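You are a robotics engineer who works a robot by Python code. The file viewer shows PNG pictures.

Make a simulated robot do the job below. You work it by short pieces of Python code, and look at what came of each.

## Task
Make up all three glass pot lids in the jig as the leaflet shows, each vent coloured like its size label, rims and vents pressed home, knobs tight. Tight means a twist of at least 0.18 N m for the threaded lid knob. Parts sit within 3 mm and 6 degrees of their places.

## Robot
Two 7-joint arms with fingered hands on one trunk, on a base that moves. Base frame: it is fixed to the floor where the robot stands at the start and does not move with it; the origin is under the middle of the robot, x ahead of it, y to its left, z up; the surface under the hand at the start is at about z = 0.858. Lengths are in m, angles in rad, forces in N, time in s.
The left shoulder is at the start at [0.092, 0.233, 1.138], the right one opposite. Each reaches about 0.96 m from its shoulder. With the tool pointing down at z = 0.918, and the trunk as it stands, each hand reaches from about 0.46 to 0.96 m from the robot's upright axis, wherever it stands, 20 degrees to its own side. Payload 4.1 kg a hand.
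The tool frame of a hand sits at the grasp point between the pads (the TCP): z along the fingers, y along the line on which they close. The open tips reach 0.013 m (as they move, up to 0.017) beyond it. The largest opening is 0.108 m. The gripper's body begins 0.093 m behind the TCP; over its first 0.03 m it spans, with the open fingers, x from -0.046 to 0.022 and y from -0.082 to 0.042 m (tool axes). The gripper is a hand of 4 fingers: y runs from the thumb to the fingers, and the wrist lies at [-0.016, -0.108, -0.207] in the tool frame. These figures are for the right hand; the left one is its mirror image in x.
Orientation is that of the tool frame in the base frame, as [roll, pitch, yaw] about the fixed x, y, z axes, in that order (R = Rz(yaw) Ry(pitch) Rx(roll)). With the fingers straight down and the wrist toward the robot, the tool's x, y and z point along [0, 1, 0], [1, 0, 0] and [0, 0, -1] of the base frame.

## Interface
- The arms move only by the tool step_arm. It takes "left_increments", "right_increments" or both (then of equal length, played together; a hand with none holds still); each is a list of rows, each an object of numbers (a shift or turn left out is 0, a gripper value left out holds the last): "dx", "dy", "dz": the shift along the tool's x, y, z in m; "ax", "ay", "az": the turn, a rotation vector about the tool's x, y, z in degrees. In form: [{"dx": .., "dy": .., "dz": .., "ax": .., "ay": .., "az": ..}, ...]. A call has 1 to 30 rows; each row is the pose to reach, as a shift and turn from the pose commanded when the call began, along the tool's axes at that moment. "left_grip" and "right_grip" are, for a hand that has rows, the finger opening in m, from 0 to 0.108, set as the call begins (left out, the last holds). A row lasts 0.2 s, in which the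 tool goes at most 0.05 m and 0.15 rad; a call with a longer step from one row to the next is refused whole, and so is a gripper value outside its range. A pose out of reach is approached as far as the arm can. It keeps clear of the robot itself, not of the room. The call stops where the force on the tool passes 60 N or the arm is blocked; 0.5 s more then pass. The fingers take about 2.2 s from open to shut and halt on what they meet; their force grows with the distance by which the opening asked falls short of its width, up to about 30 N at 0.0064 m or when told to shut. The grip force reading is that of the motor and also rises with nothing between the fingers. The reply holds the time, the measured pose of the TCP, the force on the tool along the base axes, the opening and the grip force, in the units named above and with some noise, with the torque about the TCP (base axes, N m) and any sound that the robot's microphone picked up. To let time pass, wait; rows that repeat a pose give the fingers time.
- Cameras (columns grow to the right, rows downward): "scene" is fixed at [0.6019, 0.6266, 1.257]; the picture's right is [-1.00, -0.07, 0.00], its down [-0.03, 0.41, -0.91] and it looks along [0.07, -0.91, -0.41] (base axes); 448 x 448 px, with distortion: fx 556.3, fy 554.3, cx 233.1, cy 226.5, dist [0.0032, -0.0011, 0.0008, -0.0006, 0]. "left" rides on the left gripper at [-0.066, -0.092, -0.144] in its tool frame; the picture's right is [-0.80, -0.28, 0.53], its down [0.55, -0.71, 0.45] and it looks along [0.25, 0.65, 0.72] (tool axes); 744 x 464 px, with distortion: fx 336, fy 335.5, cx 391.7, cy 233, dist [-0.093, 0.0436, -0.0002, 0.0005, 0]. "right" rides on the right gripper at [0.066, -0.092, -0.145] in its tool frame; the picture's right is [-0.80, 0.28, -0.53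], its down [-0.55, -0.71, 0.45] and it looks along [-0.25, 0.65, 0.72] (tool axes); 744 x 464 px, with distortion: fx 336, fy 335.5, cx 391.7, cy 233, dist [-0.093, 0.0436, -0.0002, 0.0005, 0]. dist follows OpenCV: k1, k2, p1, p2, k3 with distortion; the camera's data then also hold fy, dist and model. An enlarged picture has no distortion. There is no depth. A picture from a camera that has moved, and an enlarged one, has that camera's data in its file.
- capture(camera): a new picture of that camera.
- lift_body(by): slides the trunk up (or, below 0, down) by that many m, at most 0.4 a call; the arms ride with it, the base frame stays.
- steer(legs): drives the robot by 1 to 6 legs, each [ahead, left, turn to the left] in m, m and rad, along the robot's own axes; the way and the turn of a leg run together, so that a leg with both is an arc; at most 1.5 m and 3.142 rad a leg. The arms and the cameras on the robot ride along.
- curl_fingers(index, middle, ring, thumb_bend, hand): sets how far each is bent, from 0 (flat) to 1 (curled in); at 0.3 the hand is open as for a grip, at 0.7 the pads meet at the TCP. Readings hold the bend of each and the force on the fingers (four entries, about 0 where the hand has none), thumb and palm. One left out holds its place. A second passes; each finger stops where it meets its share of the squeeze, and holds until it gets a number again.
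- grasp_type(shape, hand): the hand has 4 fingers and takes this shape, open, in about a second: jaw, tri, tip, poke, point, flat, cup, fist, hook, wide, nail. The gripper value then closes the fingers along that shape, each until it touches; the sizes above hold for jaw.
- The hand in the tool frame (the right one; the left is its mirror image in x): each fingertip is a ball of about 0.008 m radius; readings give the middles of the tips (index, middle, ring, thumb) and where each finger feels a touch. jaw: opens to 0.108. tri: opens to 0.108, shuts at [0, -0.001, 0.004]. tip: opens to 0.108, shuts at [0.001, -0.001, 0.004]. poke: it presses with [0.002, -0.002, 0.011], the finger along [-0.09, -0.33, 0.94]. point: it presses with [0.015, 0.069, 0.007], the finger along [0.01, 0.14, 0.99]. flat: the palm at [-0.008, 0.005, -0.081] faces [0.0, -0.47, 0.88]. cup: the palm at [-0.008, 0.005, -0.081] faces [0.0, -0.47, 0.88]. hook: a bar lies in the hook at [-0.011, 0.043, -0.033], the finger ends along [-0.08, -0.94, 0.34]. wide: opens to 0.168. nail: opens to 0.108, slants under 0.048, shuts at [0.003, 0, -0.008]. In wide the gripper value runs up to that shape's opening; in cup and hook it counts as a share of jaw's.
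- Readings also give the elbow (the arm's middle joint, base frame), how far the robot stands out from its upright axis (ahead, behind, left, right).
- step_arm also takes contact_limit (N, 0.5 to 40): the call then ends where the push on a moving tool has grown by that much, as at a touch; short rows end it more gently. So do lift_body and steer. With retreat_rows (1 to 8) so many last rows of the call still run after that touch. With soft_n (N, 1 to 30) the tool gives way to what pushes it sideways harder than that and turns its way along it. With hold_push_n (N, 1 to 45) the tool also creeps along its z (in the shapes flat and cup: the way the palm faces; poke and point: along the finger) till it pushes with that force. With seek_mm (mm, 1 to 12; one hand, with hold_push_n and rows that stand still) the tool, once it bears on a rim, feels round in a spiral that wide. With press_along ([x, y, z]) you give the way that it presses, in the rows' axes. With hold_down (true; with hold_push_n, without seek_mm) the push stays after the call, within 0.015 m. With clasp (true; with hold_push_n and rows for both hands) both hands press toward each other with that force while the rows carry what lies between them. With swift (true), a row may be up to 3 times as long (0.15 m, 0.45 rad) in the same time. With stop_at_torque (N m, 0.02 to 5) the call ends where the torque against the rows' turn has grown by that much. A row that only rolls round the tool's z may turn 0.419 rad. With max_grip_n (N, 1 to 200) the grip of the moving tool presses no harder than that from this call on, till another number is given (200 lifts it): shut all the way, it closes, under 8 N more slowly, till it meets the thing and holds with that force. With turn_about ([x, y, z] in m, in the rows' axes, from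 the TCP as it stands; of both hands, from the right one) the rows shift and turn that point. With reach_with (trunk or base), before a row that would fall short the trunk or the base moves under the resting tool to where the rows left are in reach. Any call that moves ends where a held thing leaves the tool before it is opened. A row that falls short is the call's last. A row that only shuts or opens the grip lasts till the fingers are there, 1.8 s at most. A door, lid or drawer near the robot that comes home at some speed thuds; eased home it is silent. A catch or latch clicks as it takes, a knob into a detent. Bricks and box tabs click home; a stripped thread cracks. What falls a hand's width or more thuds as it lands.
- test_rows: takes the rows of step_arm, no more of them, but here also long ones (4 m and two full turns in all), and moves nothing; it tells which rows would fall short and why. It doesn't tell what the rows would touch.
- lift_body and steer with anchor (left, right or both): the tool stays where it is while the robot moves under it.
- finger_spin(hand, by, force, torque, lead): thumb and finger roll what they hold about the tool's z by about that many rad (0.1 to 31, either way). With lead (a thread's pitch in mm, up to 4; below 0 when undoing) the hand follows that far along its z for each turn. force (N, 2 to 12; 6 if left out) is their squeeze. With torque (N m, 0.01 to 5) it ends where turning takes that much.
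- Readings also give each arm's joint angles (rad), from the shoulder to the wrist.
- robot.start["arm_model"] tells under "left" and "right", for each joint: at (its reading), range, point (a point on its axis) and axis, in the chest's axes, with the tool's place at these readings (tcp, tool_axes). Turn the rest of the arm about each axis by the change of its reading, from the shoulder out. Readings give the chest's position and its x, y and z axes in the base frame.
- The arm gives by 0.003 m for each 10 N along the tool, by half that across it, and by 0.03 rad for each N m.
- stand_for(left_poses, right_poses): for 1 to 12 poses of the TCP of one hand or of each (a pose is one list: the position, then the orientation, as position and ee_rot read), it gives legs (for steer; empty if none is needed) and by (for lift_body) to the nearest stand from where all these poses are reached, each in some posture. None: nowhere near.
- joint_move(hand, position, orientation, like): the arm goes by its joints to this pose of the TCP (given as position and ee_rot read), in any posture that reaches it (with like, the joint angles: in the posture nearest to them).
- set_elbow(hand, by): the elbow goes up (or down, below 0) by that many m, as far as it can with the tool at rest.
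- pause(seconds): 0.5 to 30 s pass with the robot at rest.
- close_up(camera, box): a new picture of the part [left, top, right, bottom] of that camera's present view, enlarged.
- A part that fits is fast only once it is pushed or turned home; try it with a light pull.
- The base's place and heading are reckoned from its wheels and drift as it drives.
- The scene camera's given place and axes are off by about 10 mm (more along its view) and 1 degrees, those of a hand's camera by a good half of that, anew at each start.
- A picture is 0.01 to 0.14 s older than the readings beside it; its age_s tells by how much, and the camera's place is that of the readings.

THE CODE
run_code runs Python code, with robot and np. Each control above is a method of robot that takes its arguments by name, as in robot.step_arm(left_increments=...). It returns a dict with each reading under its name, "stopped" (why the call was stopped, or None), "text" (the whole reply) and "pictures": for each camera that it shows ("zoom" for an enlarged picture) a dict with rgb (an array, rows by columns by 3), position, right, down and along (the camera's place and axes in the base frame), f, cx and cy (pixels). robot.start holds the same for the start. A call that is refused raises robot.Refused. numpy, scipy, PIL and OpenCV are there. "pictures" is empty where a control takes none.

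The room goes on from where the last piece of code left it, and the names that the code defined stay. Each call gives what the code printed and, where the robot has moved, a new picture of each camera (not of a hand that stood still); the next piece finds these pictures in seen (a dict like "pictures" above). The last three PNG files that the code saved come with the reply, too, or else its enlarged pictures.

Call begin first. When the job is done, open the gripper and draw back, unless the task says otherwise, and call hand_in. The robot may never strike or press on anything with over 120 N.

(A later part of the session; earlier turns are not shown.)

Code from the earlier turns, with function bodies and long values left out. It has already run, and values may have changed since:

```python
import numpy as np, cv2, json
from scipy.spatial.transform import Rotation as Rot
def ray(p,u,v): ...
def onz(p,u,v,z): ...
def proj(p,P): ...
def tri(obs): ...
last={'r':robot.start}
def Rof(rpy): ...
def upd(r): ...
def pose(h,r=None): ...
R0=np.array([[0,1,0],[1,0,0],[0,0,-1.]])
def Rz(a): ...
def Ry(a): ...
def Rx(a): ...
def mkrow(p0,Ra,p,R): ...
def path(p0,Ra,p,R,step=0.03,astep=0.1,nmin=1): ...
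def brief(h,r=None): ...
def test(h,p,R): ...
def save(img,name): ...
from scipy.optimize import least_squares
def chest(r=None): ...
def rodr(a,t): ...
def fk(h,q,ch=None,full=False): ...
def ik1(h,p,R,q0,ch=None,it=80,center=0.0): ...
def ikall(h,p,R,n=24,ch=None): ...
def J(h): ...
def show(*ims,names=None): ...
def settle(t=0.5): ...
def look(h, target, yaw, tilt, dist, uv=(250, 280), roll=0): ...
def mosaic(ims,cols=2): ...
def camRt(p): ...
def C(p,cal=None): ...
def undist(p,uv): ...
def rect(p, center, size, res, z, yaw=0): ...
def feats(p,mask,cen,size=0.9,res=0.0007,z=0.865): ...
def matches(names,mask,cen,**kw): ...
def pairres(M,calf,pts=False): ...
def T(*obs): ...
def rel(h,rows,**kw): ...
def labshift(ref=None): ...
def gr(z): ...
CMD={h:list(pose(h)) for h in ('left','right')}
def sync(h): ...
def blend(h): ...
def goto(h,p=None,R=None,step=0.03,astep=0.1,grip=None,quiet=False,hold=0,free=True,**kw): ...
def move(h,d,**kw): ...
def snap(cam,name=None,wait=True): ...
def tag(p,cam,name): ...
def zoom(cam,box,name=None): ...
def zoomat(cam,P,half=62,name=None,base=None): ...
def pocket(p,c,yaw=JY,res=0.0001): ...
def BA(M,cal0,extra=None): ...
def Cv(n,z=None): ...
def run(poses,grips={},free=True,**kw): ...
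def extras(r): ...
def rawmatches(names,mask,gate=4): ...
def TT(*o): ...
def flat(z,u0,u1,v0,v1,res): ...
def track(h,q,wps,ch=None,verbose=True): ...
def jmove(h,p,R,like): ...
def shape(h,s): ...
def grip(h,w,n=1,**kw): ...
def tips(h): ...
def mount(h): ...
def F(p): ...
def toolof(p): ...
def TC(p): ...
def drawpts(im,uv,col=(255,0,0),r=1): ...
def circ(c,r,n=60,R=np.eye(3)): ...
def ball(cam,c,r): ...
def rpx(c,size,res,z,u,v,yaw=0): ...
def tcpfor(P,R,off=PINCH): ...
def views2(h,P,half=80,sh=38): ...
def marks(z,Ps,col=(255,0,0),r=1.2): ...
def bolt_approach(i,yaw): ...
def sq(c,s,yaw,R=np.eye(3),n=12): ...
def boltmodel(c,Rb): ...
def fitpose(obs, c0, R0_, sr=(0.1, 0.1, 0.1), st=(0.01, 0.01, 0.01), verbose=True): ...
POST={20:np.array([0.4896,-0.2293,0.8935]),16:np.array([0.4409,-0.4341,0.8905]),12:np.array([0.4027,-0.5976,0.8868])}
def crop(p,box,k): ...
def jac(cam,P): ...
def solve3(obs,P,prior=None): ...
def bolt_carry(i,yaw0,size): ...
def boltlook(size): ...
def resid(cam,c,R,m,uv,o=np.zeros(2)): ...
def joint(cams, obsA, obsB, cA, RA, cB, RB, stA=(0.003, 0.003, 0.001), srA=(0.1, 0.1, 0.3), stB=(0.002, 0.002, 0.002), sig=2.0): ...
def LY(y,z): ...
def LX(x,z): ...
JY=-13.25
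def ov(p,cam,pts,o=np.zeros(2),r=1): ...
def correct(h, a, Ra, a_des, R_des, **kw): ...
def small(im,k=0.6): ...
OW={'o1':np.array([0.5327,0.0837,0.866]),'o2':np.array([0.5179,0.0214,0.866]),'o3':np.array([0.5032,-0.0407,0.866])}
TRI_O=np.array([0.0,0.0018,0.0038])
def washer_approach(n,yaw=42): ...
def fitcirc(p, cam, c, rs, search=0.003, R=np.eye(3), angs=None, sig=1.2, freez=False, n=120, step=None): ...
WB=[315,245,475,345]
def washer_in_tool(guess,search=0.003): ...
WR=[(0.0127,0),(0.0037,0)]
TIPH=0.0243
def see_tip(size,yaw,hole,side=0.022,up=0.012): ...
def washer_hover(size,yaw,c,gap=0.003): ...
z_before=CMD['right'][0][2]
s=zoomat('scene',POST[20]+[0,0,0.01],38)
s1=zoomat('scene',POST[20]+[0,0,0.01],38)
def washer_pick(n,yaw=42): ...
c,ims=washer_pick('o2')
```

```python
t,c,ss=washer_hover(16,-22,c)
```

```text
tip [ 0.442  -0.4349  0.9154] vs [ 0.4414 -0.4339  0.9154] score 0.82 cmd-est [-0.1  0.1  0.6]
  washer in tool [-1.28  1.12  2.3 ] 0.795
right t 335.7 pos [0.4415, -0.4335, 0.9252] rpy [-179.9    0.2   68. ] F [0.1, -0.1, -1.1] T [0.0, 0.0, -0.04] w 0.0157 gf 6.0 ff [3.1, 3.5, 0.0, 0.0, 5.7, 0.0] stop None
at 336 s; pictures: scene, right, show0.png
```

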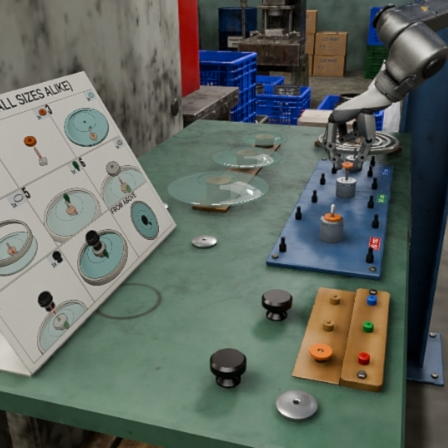

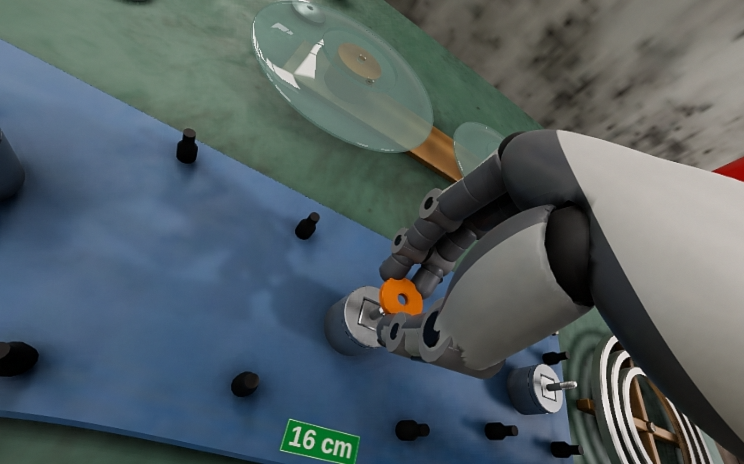

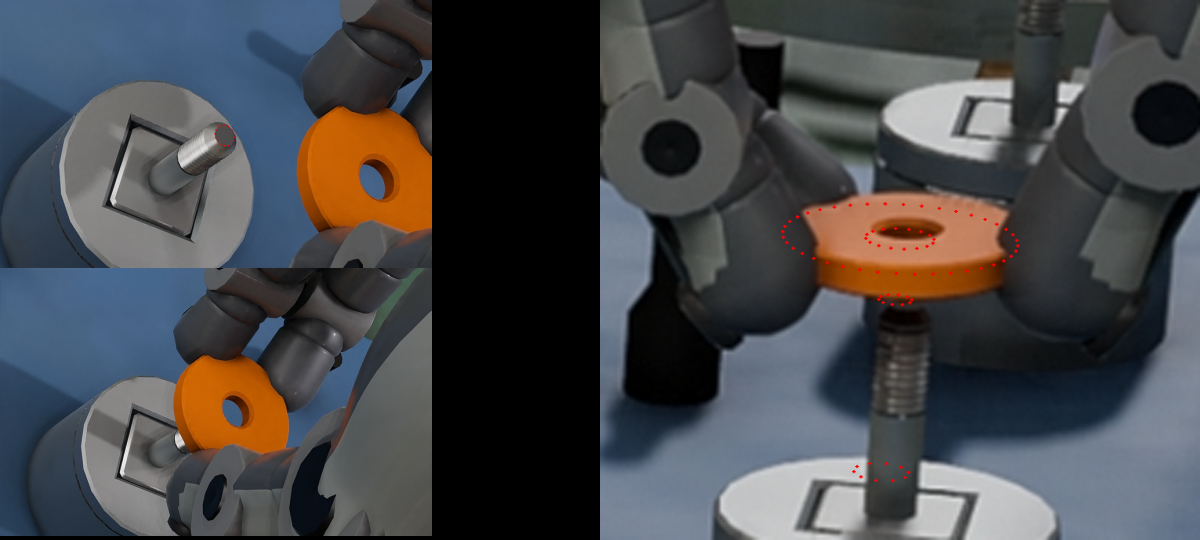

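```python
def washer_down(size,t,ss,duv):
    z=zoom('right',WB);d=solve3([(F(z),(0,0)),(F(ss),duv)],t)
    z_before=CMD['right'][0][2]
    move('right',[-d[0],-d[1],-0.001],quiet=True,step=0.001)
    r=move('right',[0,0,-0.0185-d[2]],step=0.001,contact_limit=2,free=False)
    dz=z_before-CMD['right'][0][2];print('went down',dz)
    i1=zoom('right',WB)
    if dz<0.013: show(mosaic([i1,zoomat('scene',POST[size]+[0,0,0.01],38)]));raise Exception('not threaded')
    move('right',[0,0,0.0007],quiet=True,free=False)
    grip('right',0.034,n=3);move('right',[0,0,0.03],step=0.008,quiet=True);move('right',[0,0,0.05],quiet=True)
    return i1['rgb'],zoomat('scene',POST[size]+[0,0,0.01],38)['rgb']
i1,s1=washer_down(16,t,ss,(-3,-16))
c,ims=washer_pick('o1')
show(mosaic([small(i,0.6) for i in [i1,s1]+ims[1:]],4))
```

```text
d [-0.    0.67  1.63] res [ 0.32 -0.56  0.53  0.41]
  ! ["stopped in row 21 (right hand): the force on the tool changed by as much as was asked; the commanded pose now lies on the row's line, as far along as the tool got"]
right t 342.0 pos [0.4408, -0.4327, 0.905] rpy [-180.     0.2   68. ] F [0.8, -0.7, -0.4] T [0.04, -0.01, 0.01] w 0.0143 gf 5.9 ff [3.5, 3.7, 0.1, 0.0, 5.4, 0.1] stop stopped in row 21 (right hand): the force on the tool changed by as much as was asked; the commanded pose now lies on the row's line, as far along as the tool got
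went down 0.020264684200129057
  washer in tool [ 2.89  0.26 15.8 ] 1.14
right t 355.3 pos [0.5301, 0.0828, 0.8713] rpy [179.9   0.1 131.9] F [-0.2, -0.4, 0.6] T [0.02, 0.01, -0.01] w 0.0338 gf 0.2 ff [0.0, 0.0, 0.1, 0.0, 0.0, 0.0] stop None
  washer in tool [0.75 1.55 2.3 ] 1.088
right t 358.5 pos [0.5284, 0.0828, 0.8706] rpy [179.9   0.1 131.9] F [2.3, 0.98, 0.28] T [0.01, -0.01, 0.03] w 0.0182 gf 5.8 ff [3.1, 3.3, 0.1, 0.1, 3.3, 0.0] stop None
[[0.0079, 0.0098, 0.0046], [-0.0078, 0.0121, 0.0039], None, [-0.0021, -0.0118, 0.0049]]
  ! ['stopped in row 4 (right hand): the held thing left the tool; the commanded pose is now the measured one']
  washer in tool [-0.4   3.49  2.3 ] 0.483
at 360 s; pictures: scene, right, show0.png
```

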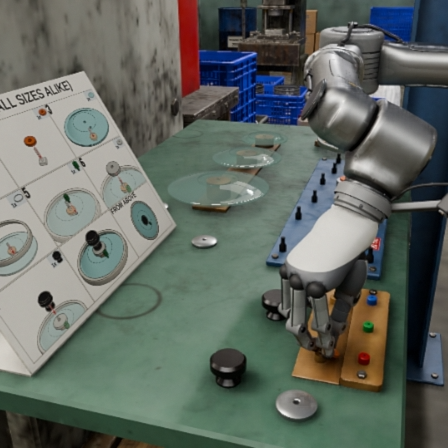

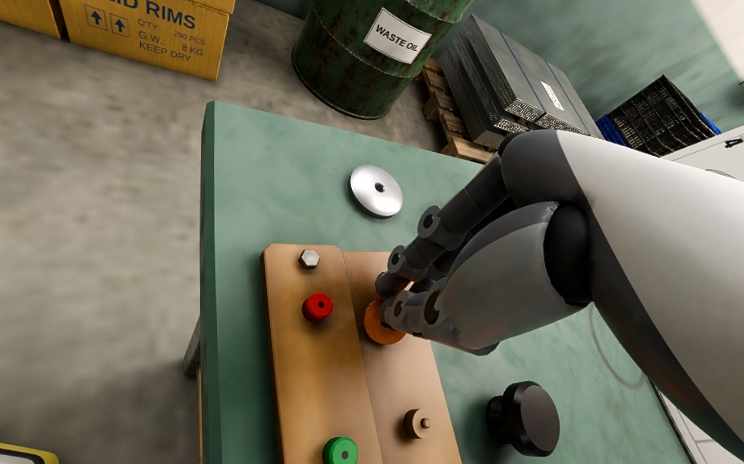

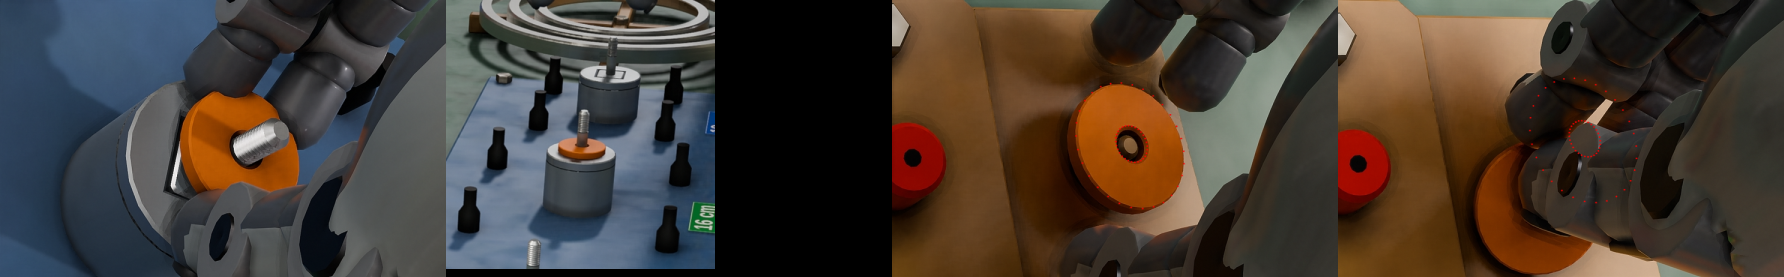

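```python
move('right',[0,0,0.004],quiet=True);grip('right',0.034,n=3)
R=Rz(42)@R0
goto('right',[0.5305,0.0828,0.880],R,step=0.003,quiet=True);settle()
def washer_depth(guess):
    z=zoom('right',WB);c,sc=fitcirc(z,TC(z),guess,WR,0.005);c2,sc2=fitcirc(z,TC(z),c,WR,0.001,freez=True);print('  fixed',(c*1000).round(2),round(sc,3),'free',(c2*1000).round(2),round(sc2,3));return c,c2,z
c,c2,z=washer_depth(np.array([0,0.002,0.016]))
d=c-TRI_O;d[2]=0;move('right',CMD['right'][1]@d,quiet=True)
move('right',[0,0,-0.0122],step=0.003,contact_limit=2.5);settle()
c,c2,z=washer_depth(np.array([0,0.002,0.0023]))
s=zoomat('scene',OW['o1'],38)
show(mosaic([z,s]))
```

```text
fixed [ 4.42  2.22 16.  ] 0.425 free [ 1.39  6.97 23.61] 0.442
right t 365.6 pos [0.5281, 0.0883, 0.869] rpy [179.9   0.1 131.9] F [0.1, -0.4, -0.5] T [0.0, -0.01, 0.04] w 0.0337 gf 0.1 ff [0.0, 0.1, 0.0, 0.0, 0.0, 0.0] stop None
  fixed [-4.59 -0.06  2.3 ] 0.418 free [-2.04 -2.88 -2.39] 0.426
at 366 s; pictures: scene, right, show0.png
```

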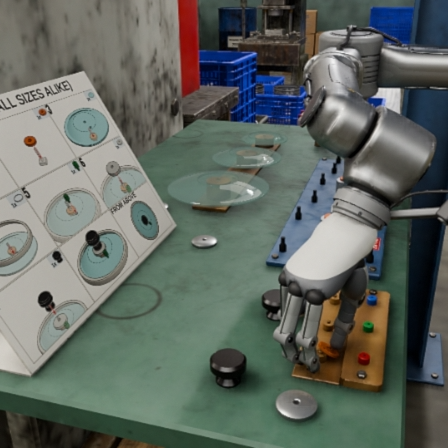

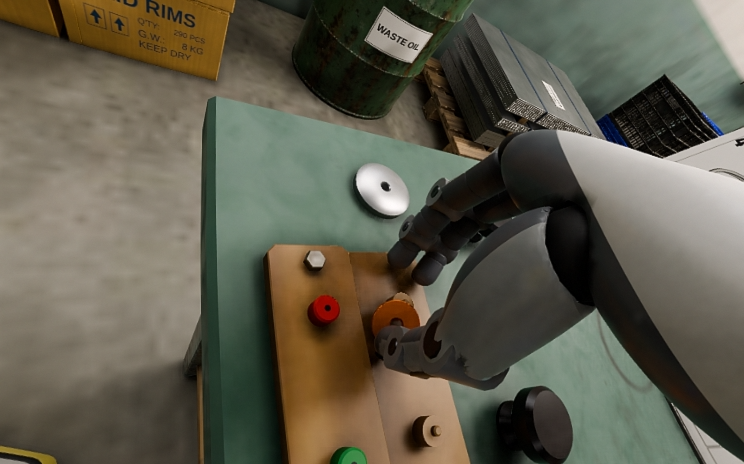

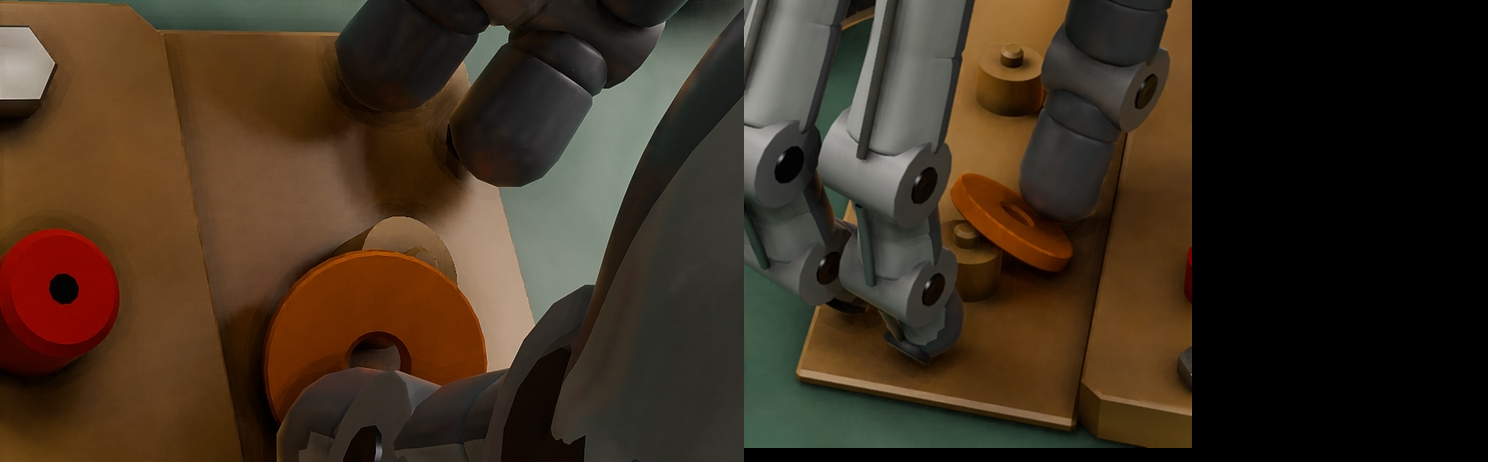

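```python
move('right',[0,0,0.035],step=0.005,quiet=True)
p,R=look('right',[0.525,0.072,0.858],20,12,0.23,(290,290));goto('right',p,R,quiet=True);print(p)
z,s=views2('right',[0.525,0.072,0.858],70)
show(mosaic([z,s]))
```

```text
[0.5481 0.0335 0.9202]
at 370 s; pictures: scene, right, show0.png
```

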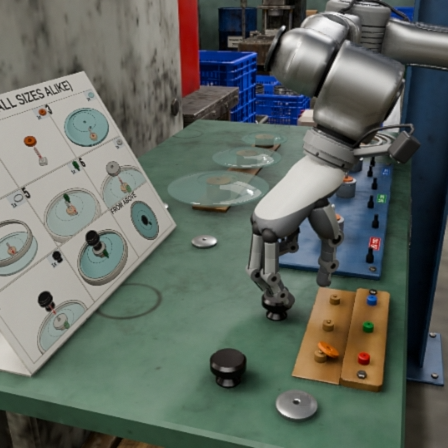

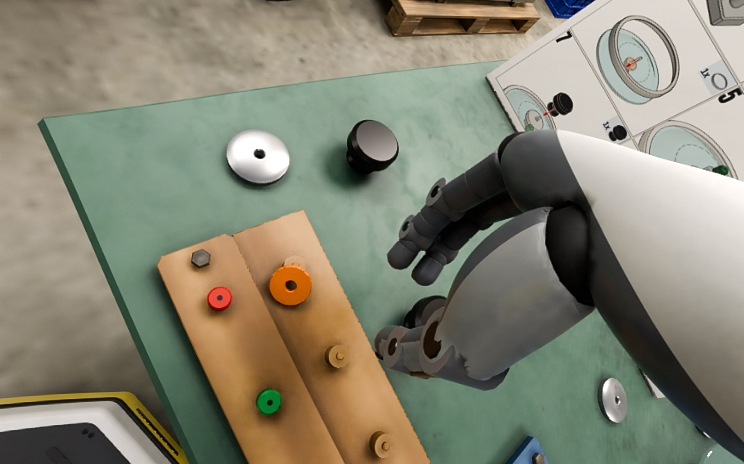

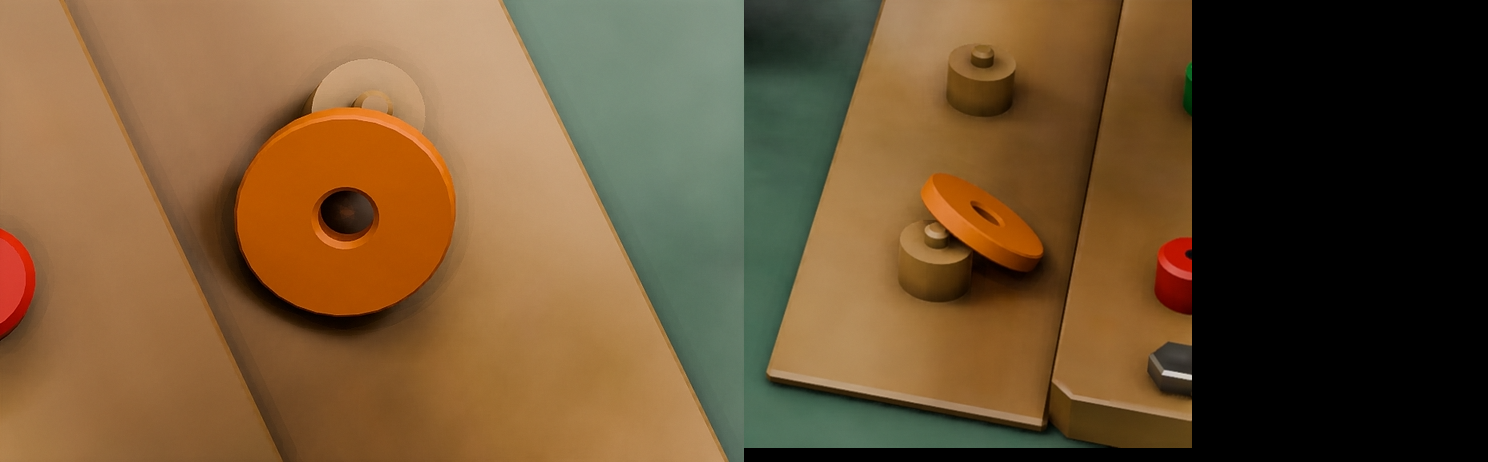

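```python
X,e=tri([(F(z),345,217),(F(s),243,213)]);print(X,e)
# normal from the two views
def circfit2(cams,picks,c,r):
    def f(x):
        R=Rot.from_rotvec([x[0],x[1],0]).as_matrix();out=[]
        for cam,pk,o in zip(cams,picks,(np.zeros(2),x[5:7]*1e3)):
            uv=proj(cam,circ(c+x[2:5],r,720,R))+o
            out+=[np.linalg.norm(uv-q,axis=1).min() for q in pk]
        return np.r_[out,x[5:7]*1e3/4]
    s_=least_squares(f,[0.5,-0.5,0,0,0,0,0],x_scale=[0.1,0.1,.001,.001,.001,.001,.001],diff_step=None);R=Rot.from_rotvec([*s_.x[:2],0]).as_matrix()
    return c+s_.x[2:5],R,s_.fun
cw,Rw,res=circfit2([F(z),F(s)],[[(346,120),(239,217),(345,313),(451,217),(270,150),(420,148),(268,285),(420,286)],[(196,173),(190,183),(240,229),(290,256),(299,247),(250,193)]],X,0.0126)
print(cw,Rw[:,2],np.degrees(np.arccos(Rw[2,2])),np.degrees(np.arctan2(Rw[1,2],Rw[0,2])),res.round(1))
move('right',[0,0,0.02],quiet=True)
shape('right','poke');print(tips('right')*1000)
POKE=tips('right')[0].copy()
R=Rz(20)@R0
ballc=cw+Rw[:,2]*0.0062
goto('right',tcpfor(ballc+[0,0,0.012],R,POKE),R,step=0.01)
z,s=views2('right',cw,80)
show(mosaic([marks(z,circ(cw,0.0126,30,Rw),(0,0,255)),marks(s,ball(F(s),ballc+[0,0,0.012],0.007),r=0.7)]))
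```

```text
[0.5217 0.0758 0.8626] [0.0005, 0.0005]
[0.5216 0.0757 0.8611] [-0.5122 -0.2032  0.8345] 33.437492353499806 -158.36564778358596 [ 0.4  0.4  1.3  0.8  1.   0.7  0.3  0.3  1.1  1.5  1.6  1.1  0.6  2.3 -0.  -1.8]
[[  1.5   5.2   5.7]
 [ -9.9  -4.6 -46.3]
 [-27.   -8.8 -56.1]
 [  6.1   0.2 -41.4]]
right t 374.4 pos [0.5136, 0.0719, 0.8835] rpy [-179.7   -0.2  110.2] F [-0.2, -0.5, 0.9] T [-0.01, 0.01, 0.0] w 0.0001 gf 0.1 ff [0.0, 0.0, 0.1, 0.0, 0.1, 0.0] stop None
at 375 s; pictures: scene, right, show0.png
```

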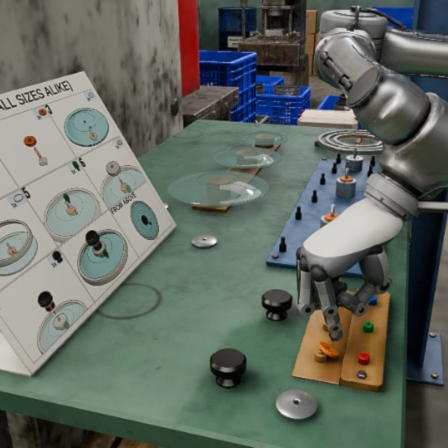

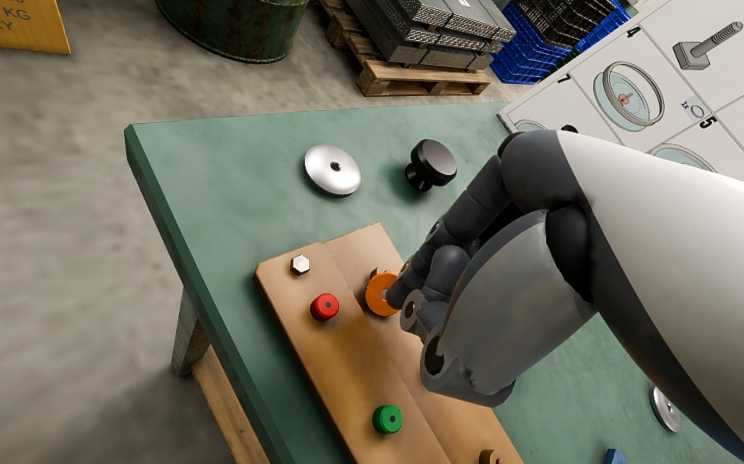

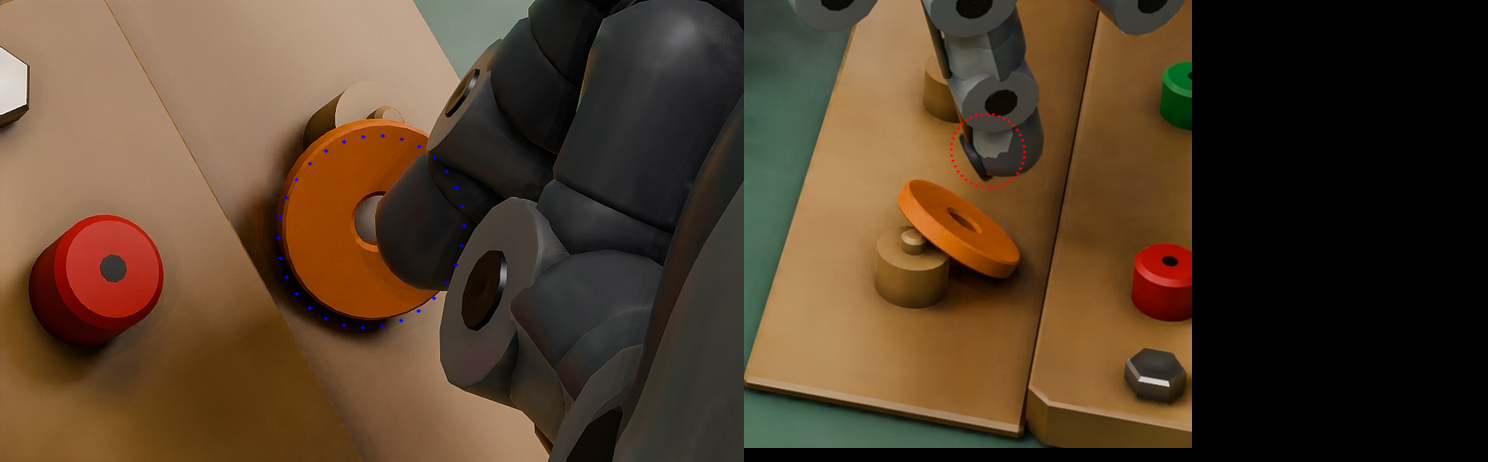

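```python
print(tips('right')*1000)
POKE=tips('right')[0].copy()
cw2=X.copy();ballc=cw2+np.array([-0.0028,-0.0015,0.005])
goto('right',tcpfor(ballc+[0,0,0.006],R,POKE),R,step=0.003,quiet=True)
s0_=zoomat('scene',cw,38)
move('right',[0,0,-0.008],step=0.001,contact_limit=1.5,free=False)
z,s=views2('right',cw,80)
show(mosaic([z,s0_,s],3)[:,:1940])
```

```text
[[  1.3   1.2   4.2]
 [-10.7  -3.9 -51.2]
 [-26.9  -7.6 -59.4]
 [  6.5  -4.1 -44.3]]
  ! ["stopped in row 9 (right hand): the force on the tool changed by as much as was asked; the commanded pose now lies on the row's line, as far along as the tool got"]
right t 378.0 pos [0.5183, 0.0715, 0.8741] rpy [-179.5   -0.1  110.2] F [-0.9, 0.2, -0.2] T [0.01, -0.04, 0.02] w 0.0001 gf 0.1 ff [0.7, 0.0, 0.0, 0.0, 0.1, 0.0] stop stopped in row 9 (right hand): the force on the tool changed by as much as was asked; the commanded pose now lies on the row's line, as far along as the tool got
at 379 s; pictures: scene, right, show0.png
```

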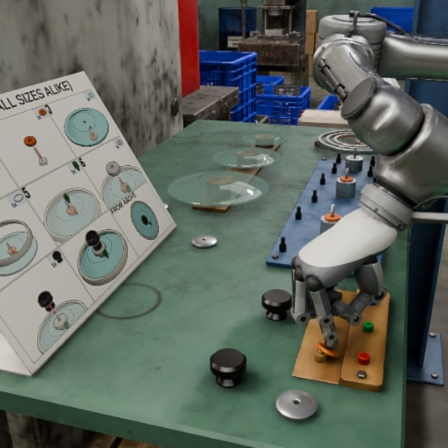

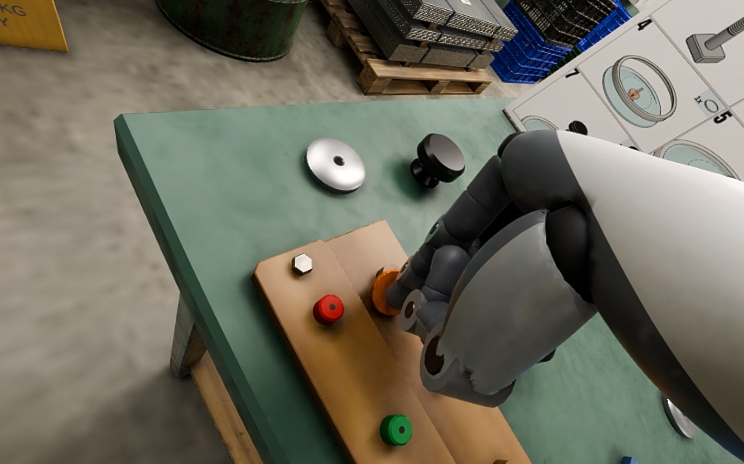

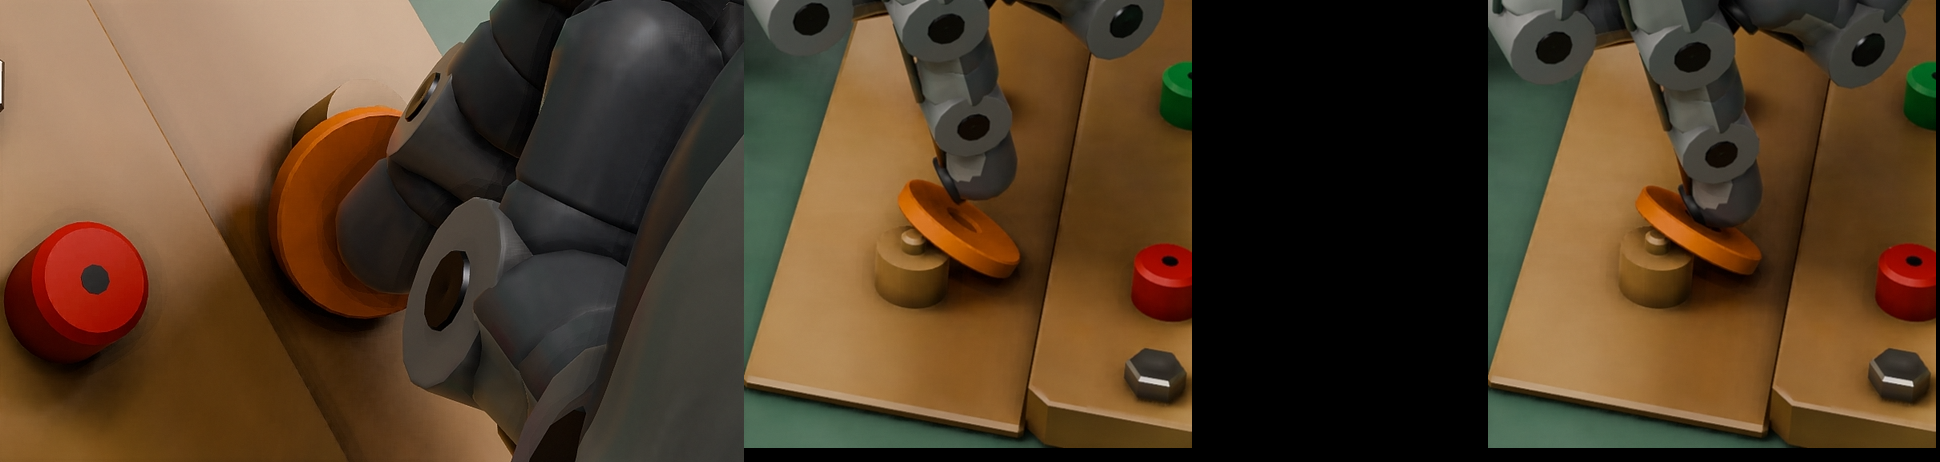

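```python
r=move('right',[-0.002,-0.022,0],step=0.0009,hold=3,hold_push_n=1.5,press_along=[0,0,1],free=False)
z,s=views2('right',[0.522,0.055,0.856],80)
show(mosaic([z,s]))
```

```text
right t 384.7 pos [0.5169, 0.0503, 0.8683] rpy [-179.7   -0.1  110.2] F [-0.25, 0.2, 1.95] T [0.01, 0.04, -0.02] w 0.0001 gf 0.0 ff [1.1, 0.0, 0.0, 0.0, 0.1, 0.0] stop None
at 385 s; pictures: scene, right, show0.png
```

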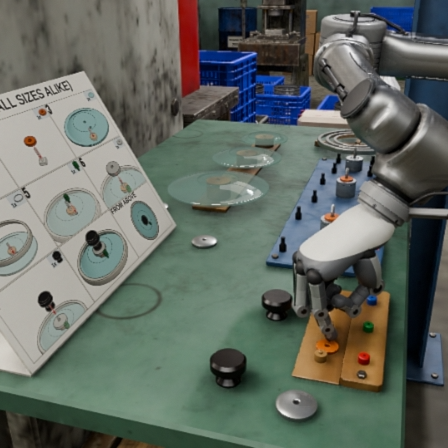

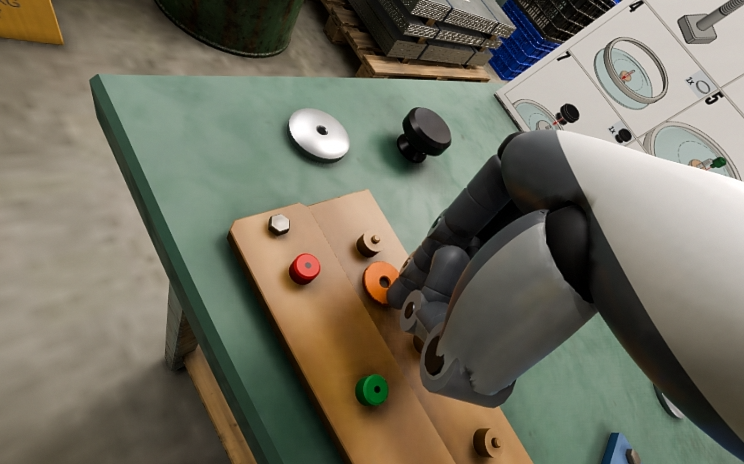

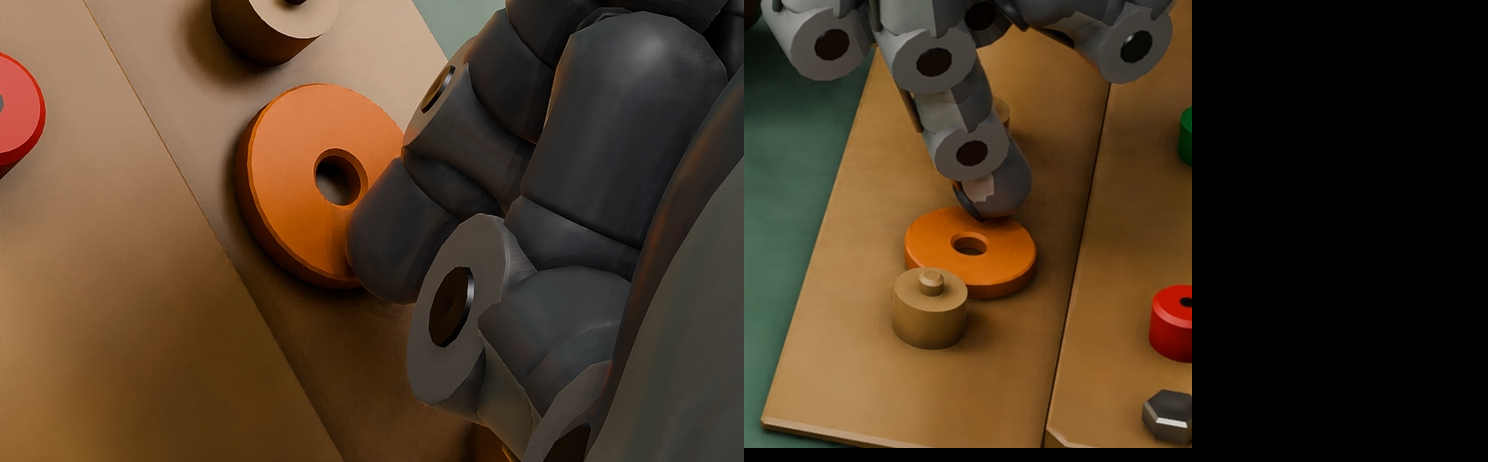

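```python
print(last['r'].get('right_touch'),tips('right')[0])
tch=np.array(last['r']['right_touch'][0])
cw,sc=fitcirc(z,F(z),[0.522,0.062,0.8562],WR,0.006);print(cw,sc)
P,Rr=toolof(z);print('touch at',P+Rr@tch)
d=cw-(P+Rr@tch);d[2]=0
move('right',[0,0,0.005],quiet=True,free=False);move('right',d,step=0.003,quiet=True)
move('right',[0,0,-0.008],step=0.001,contact_limit=1.5,free=False);print(last['r'].get('right_touch'))
s0_=zoomat('scene',cw,38)
r=move('right',Rz(JY)@[0.022,-0.006,0],step=0.0009,hold=2,hold_push_n=1.5,press_along=[0,0,1],free=False)
z,s=views2('right',cw+[0.015,-0.008,0],80)
show(mosaic([z,np.hstack([s0_['rgb'],s['rgb']])]))
```

```text
[[0.0057, 0.0025, 0.0113], None, None, None] [ 0.0022 -0.0002  0.0037]
[0.5239 0.0623 0.8562] 1.0045477151870728
touch at [0.5171 0.0565 0.8566]
  ! ["stopped in row 8 (right hand): the force on the tool changed by as much as was asked; the commanded pose now lies on the row's line, as far along as the tool got"]
right t 389.1 pos [0.5228, 0.0559, 0.8679] rpy [-179.6   -0.1  110.2] F [0.7, 0.1, -0.4] T [0.02, -0.02, 0.03] w 0.0001 gf 0.1 ff [0.0, 0.0, 0.1, 0.1, 0.0, 0.0] stop stopped in row 8 (right hand): the force on the tool changed by as much as was asked; the commanded pose now lies on the row's line, as far along as the tool got
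None
right t 394.9 pos [0.5433, 0.0451, 0.8692] rpy [-179.7   -0.1  110.1] F [-0.21, -0.2, 2.42] T [0.03, -0.01, -0.02] w 0.0001 gf 0.0 ff [2.2, 0.0, 0.0, 0.0, 0.1, 0.1] stop None
at 395 s; pictures: scene, right, show0.png
```

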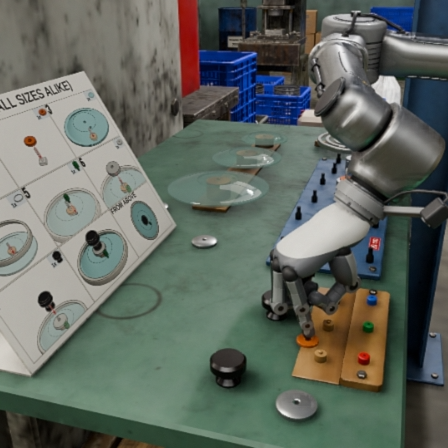

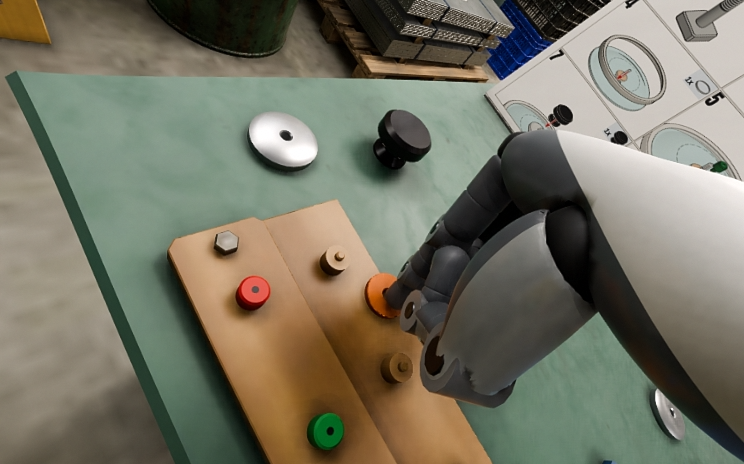

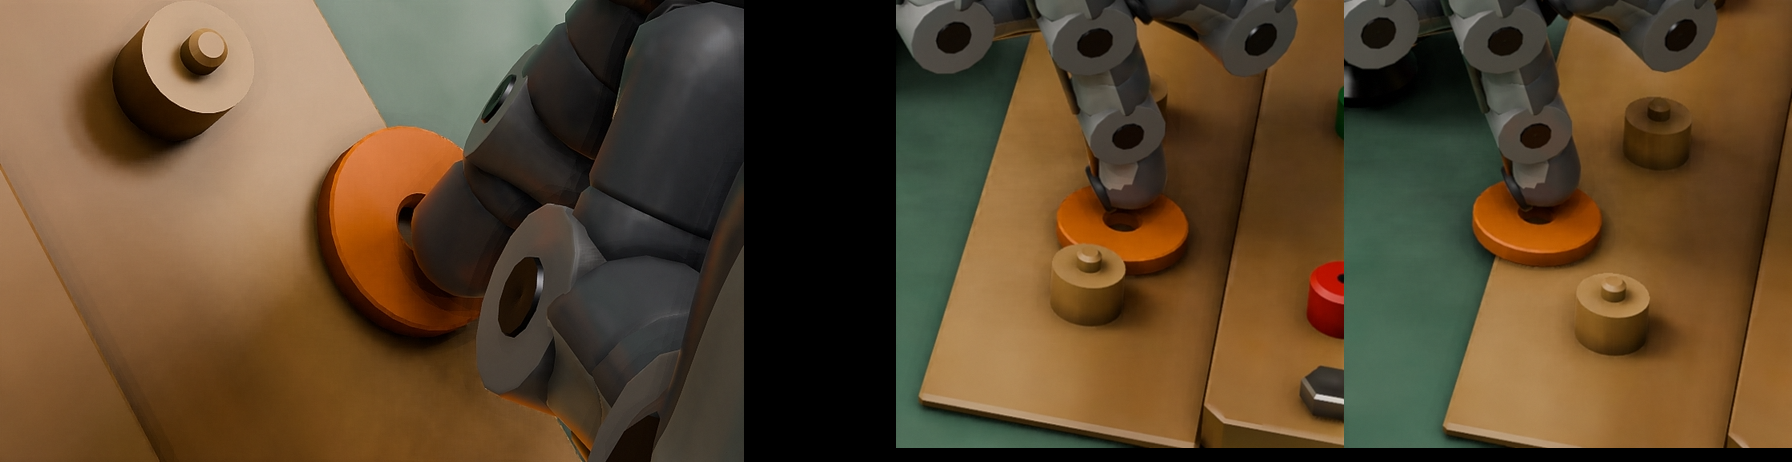

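```python
r=move('right',[0.045,0.003,0],step=0.0016,hold=1,hold_push_n=1.5,press_along=[0,0,1],free=False)
move('right',[0,0,0.05],step=0.01,quiet=True)
shape('right','nail');grip('right',0.037,n=3);settle();print(tips('right')*1000)
g=np.array([0.591,0.054,0.8542])
R=Rz(60)@R0
goto('right',g+[0,0,0.035],R,quiet=True);print(J('right'))
z,s=views2('right',g,80)
cw,sc=fitcirc(z,F(z),g,WR,0.008);print(cw,sc)
show(mosaic([marks(z,circ(cw,0.0127,30),(0,0,255)),marks(s,circ(cw,0.0127,30),(0,0,255))]))
```

```text
right t 401.9 pos [0.5876, 0.0469, 0.8644] rpy [-179.7   -0.1  110.3] F [0.3, 0.2, 2.8] T [-0.01, -0.01, -0.01] w 0.0001 gf 0.0 ff [2.4, 0.0, 0.1, 0.0, 0.0, 0.0] stop None
[[  1.3  25.7  -7. ]
 [-10.7  -3.9 -51.2]
 [-27.   -8.3 -60.1]
 [ -1.3 -26.9  -8.6]]
[ 1.447  0.717 -1.307  1.614 -1.674  0.866 -2.969]
[0.5883 0.0521 0.8542] 1.1990524530410767
at 410 s; pictures: scene, right, show0.png
```

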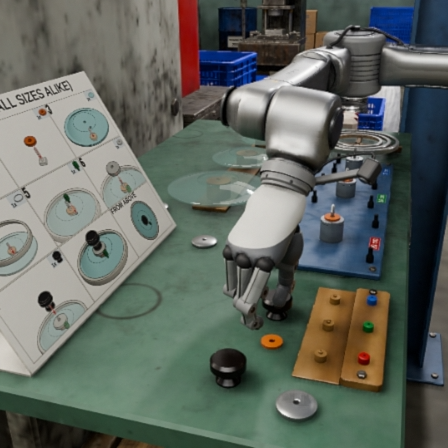

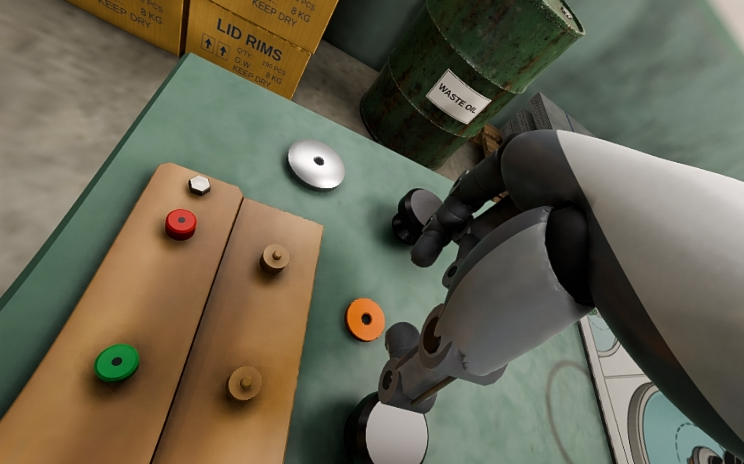

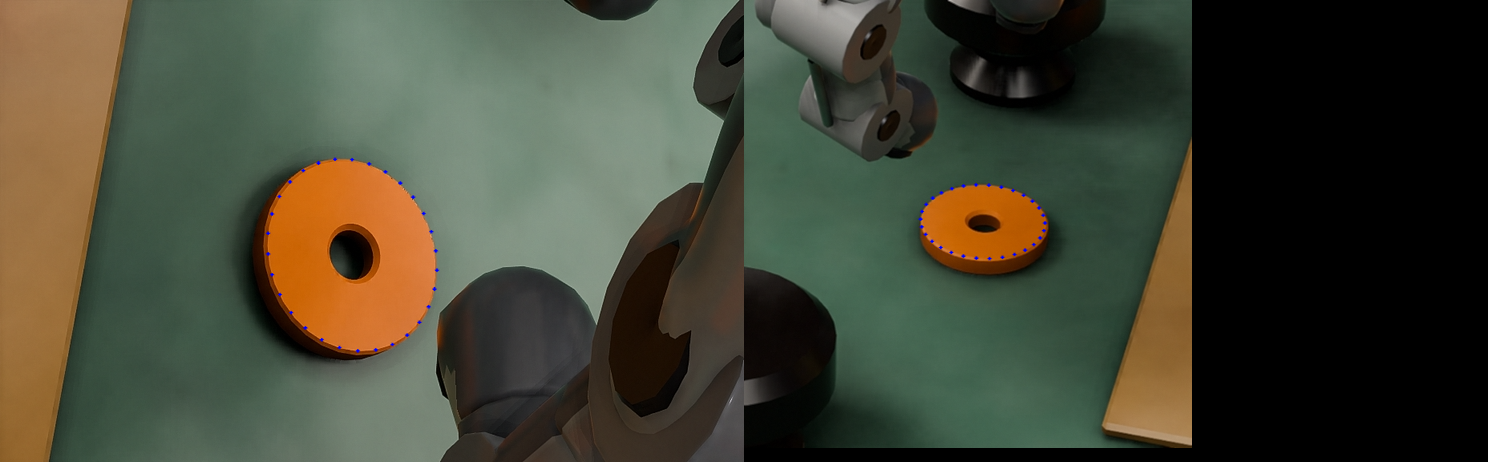

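```python
def nail_pick(c,yaw,w,fit,zt=0.850,force=5):
    R=Rz(yaw)@R0;mid=np.array([0.001,-0.0003,0])
    goto('right',tcpfor([c[0],c[1],zt+0.035],R,mid),R,grip=w,quiet=True)
    goto('right',tcpfor([c[0],c[1],zt+0.012],R,mid),R,step=0.008,quiet=True);settle()
    z=zoom('right',WB);P,Rr=toolof(z)
    ct,sc=fitcirc(z,TC(z),Rr.T@(np.array(c)-P),fit,0.004);print('  in tool',ct*1000,sc)
    if sc<0.75: show(z);raise Exception('poor fit')
    d=ct-mid;d[2]=0
    move('right',CMD['right'][1]@d,quiet=True)
    move('right',[0,0,-0.006],step=0.003,quiet=True)
    run({'right':[tuple(CMD['right'])]*6},hold_push_n=3);brief('right')
    s1=zoomat('scene',c,38)
    run({'right':[tuple(CMD['right'])]*8},{'right':0.0},hold_push_n=3,max_grip_n=force);brief('right');print(last['r'].get('right_touch'),tips('right')*1000)
    s2=zoomat('scene',c,38)
    move('right',[0,0,0.024],step=0.008,free=False);settle()
    s3=zoomat('scene',np.array(c)+[0,0,0.024],38)
    return [s1,s2,s3]
ims=nail_pick(cw,-3,0.037,WR)
show(mosaic(ims,3),zoom('right',WB))
```

```text
in tool [-0.4439 -1.0505  6.8127] 1.0240041017532349
right t 417.3 pos [0.5886, 0.0516, 0.8501] rpy [180.   -0.2  87. ] F [-0.07, -0.13, 0.64] T [0.01, -0.07, 0.02] w 0.0376 gf 0.1 ff [2.8, 0.1, 0.1, 0.1, 0.0, 0.0] stop None
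right t 419.4 pos [0.5884, 0.0517, 0.8505] rpy [-179.9   -0.1   86.9] F [0.65, -0.03, 3.23] T [0.01, 0.02, 0.0] w 0.0174 gf 5.3 ff [4.5, 0.1, 0.0, 0.1, 4.8, 0.1] stop None
[[0.0002, 0.0144, -0.0022], None, None, [0.0037, -0.0109, -0.0017]] [[  1.3  17.6  -7.9]
 [ -9.1  -4.6 -59.1]
 [-26.9  -6.4 -67.5]
 [  0.9 -16.1  -9.3]]
right t 420.6 pos [0.5878, 0.049, 0.8742] rpy [-179.9   -0.1   86.9] F [-0.2, 0.5, 1.2] T [0.01, 0.0, 0.02] w 0.0171 gf 3.0 ff [2.7, 0.0, 0.0, 0.1, 2.5, 0.0] stop None
at 421 s; pictures: scene, right, show0.png, show1.png
```

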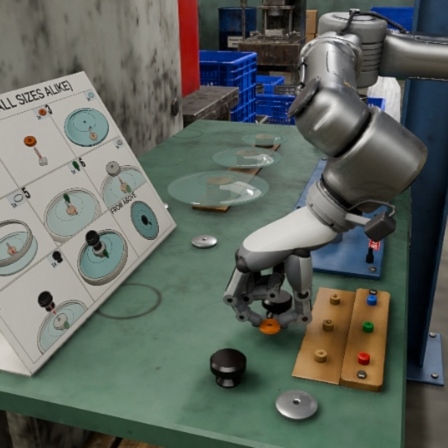

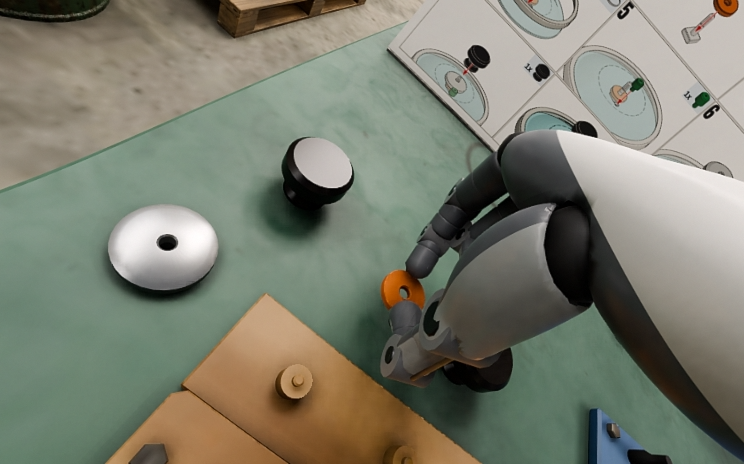

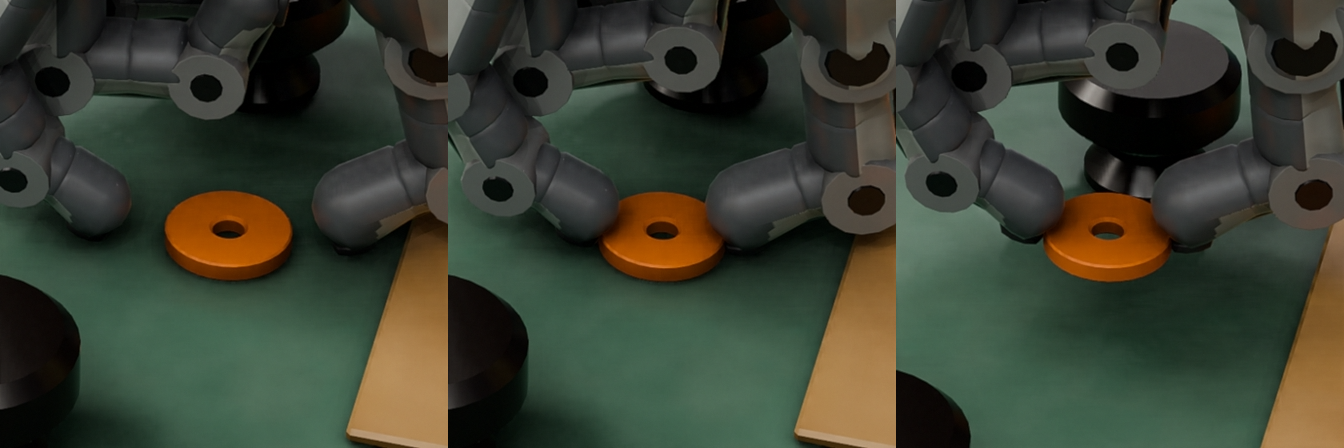

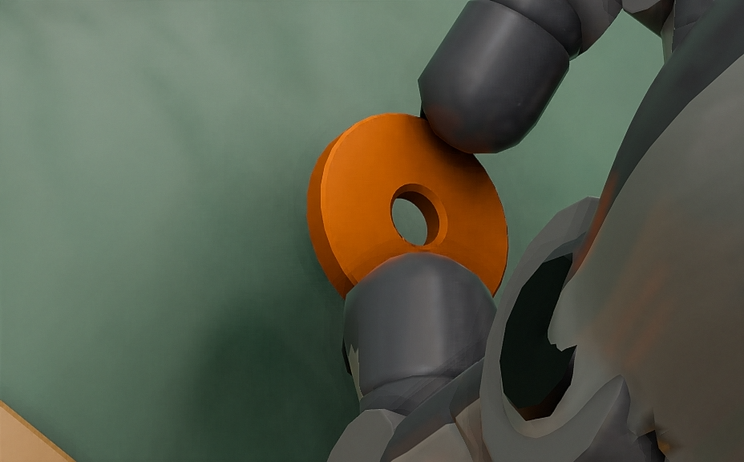

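```python
c,i0=washer_in_tool(np.array([0.001,0.001,-0.0036]))
move('right',[0,0,0.03],quiet=True,step=0.01)
t,c,ss=washer_hover(12,-28,c)
```

```text
washer in tool [ 2.42  1.78 -3.6 ] 0.857
  tip [ 0.4025 -0.599   0.9113] vs [ 0.4025 -0.599   0.9113] score 0.76 cmd-est [ 0.8  0.  -0.1]
  washer in tool [ 3.29  0.17 -3.6 ] 0.762
right t 433.6 pos [0.401, -0.601, 0.9136] rpy [179.8   0.1  61.8] F [-0.2, -0.3, 0.6] T [0.03, -0.03, -0.01] w 0.0163 gf 3.0 ff [2.8, 0.0, 0.0, 0.0, 2.4, 0.0] stop None
at 434 s; pictures: scene, right, show0.png
```

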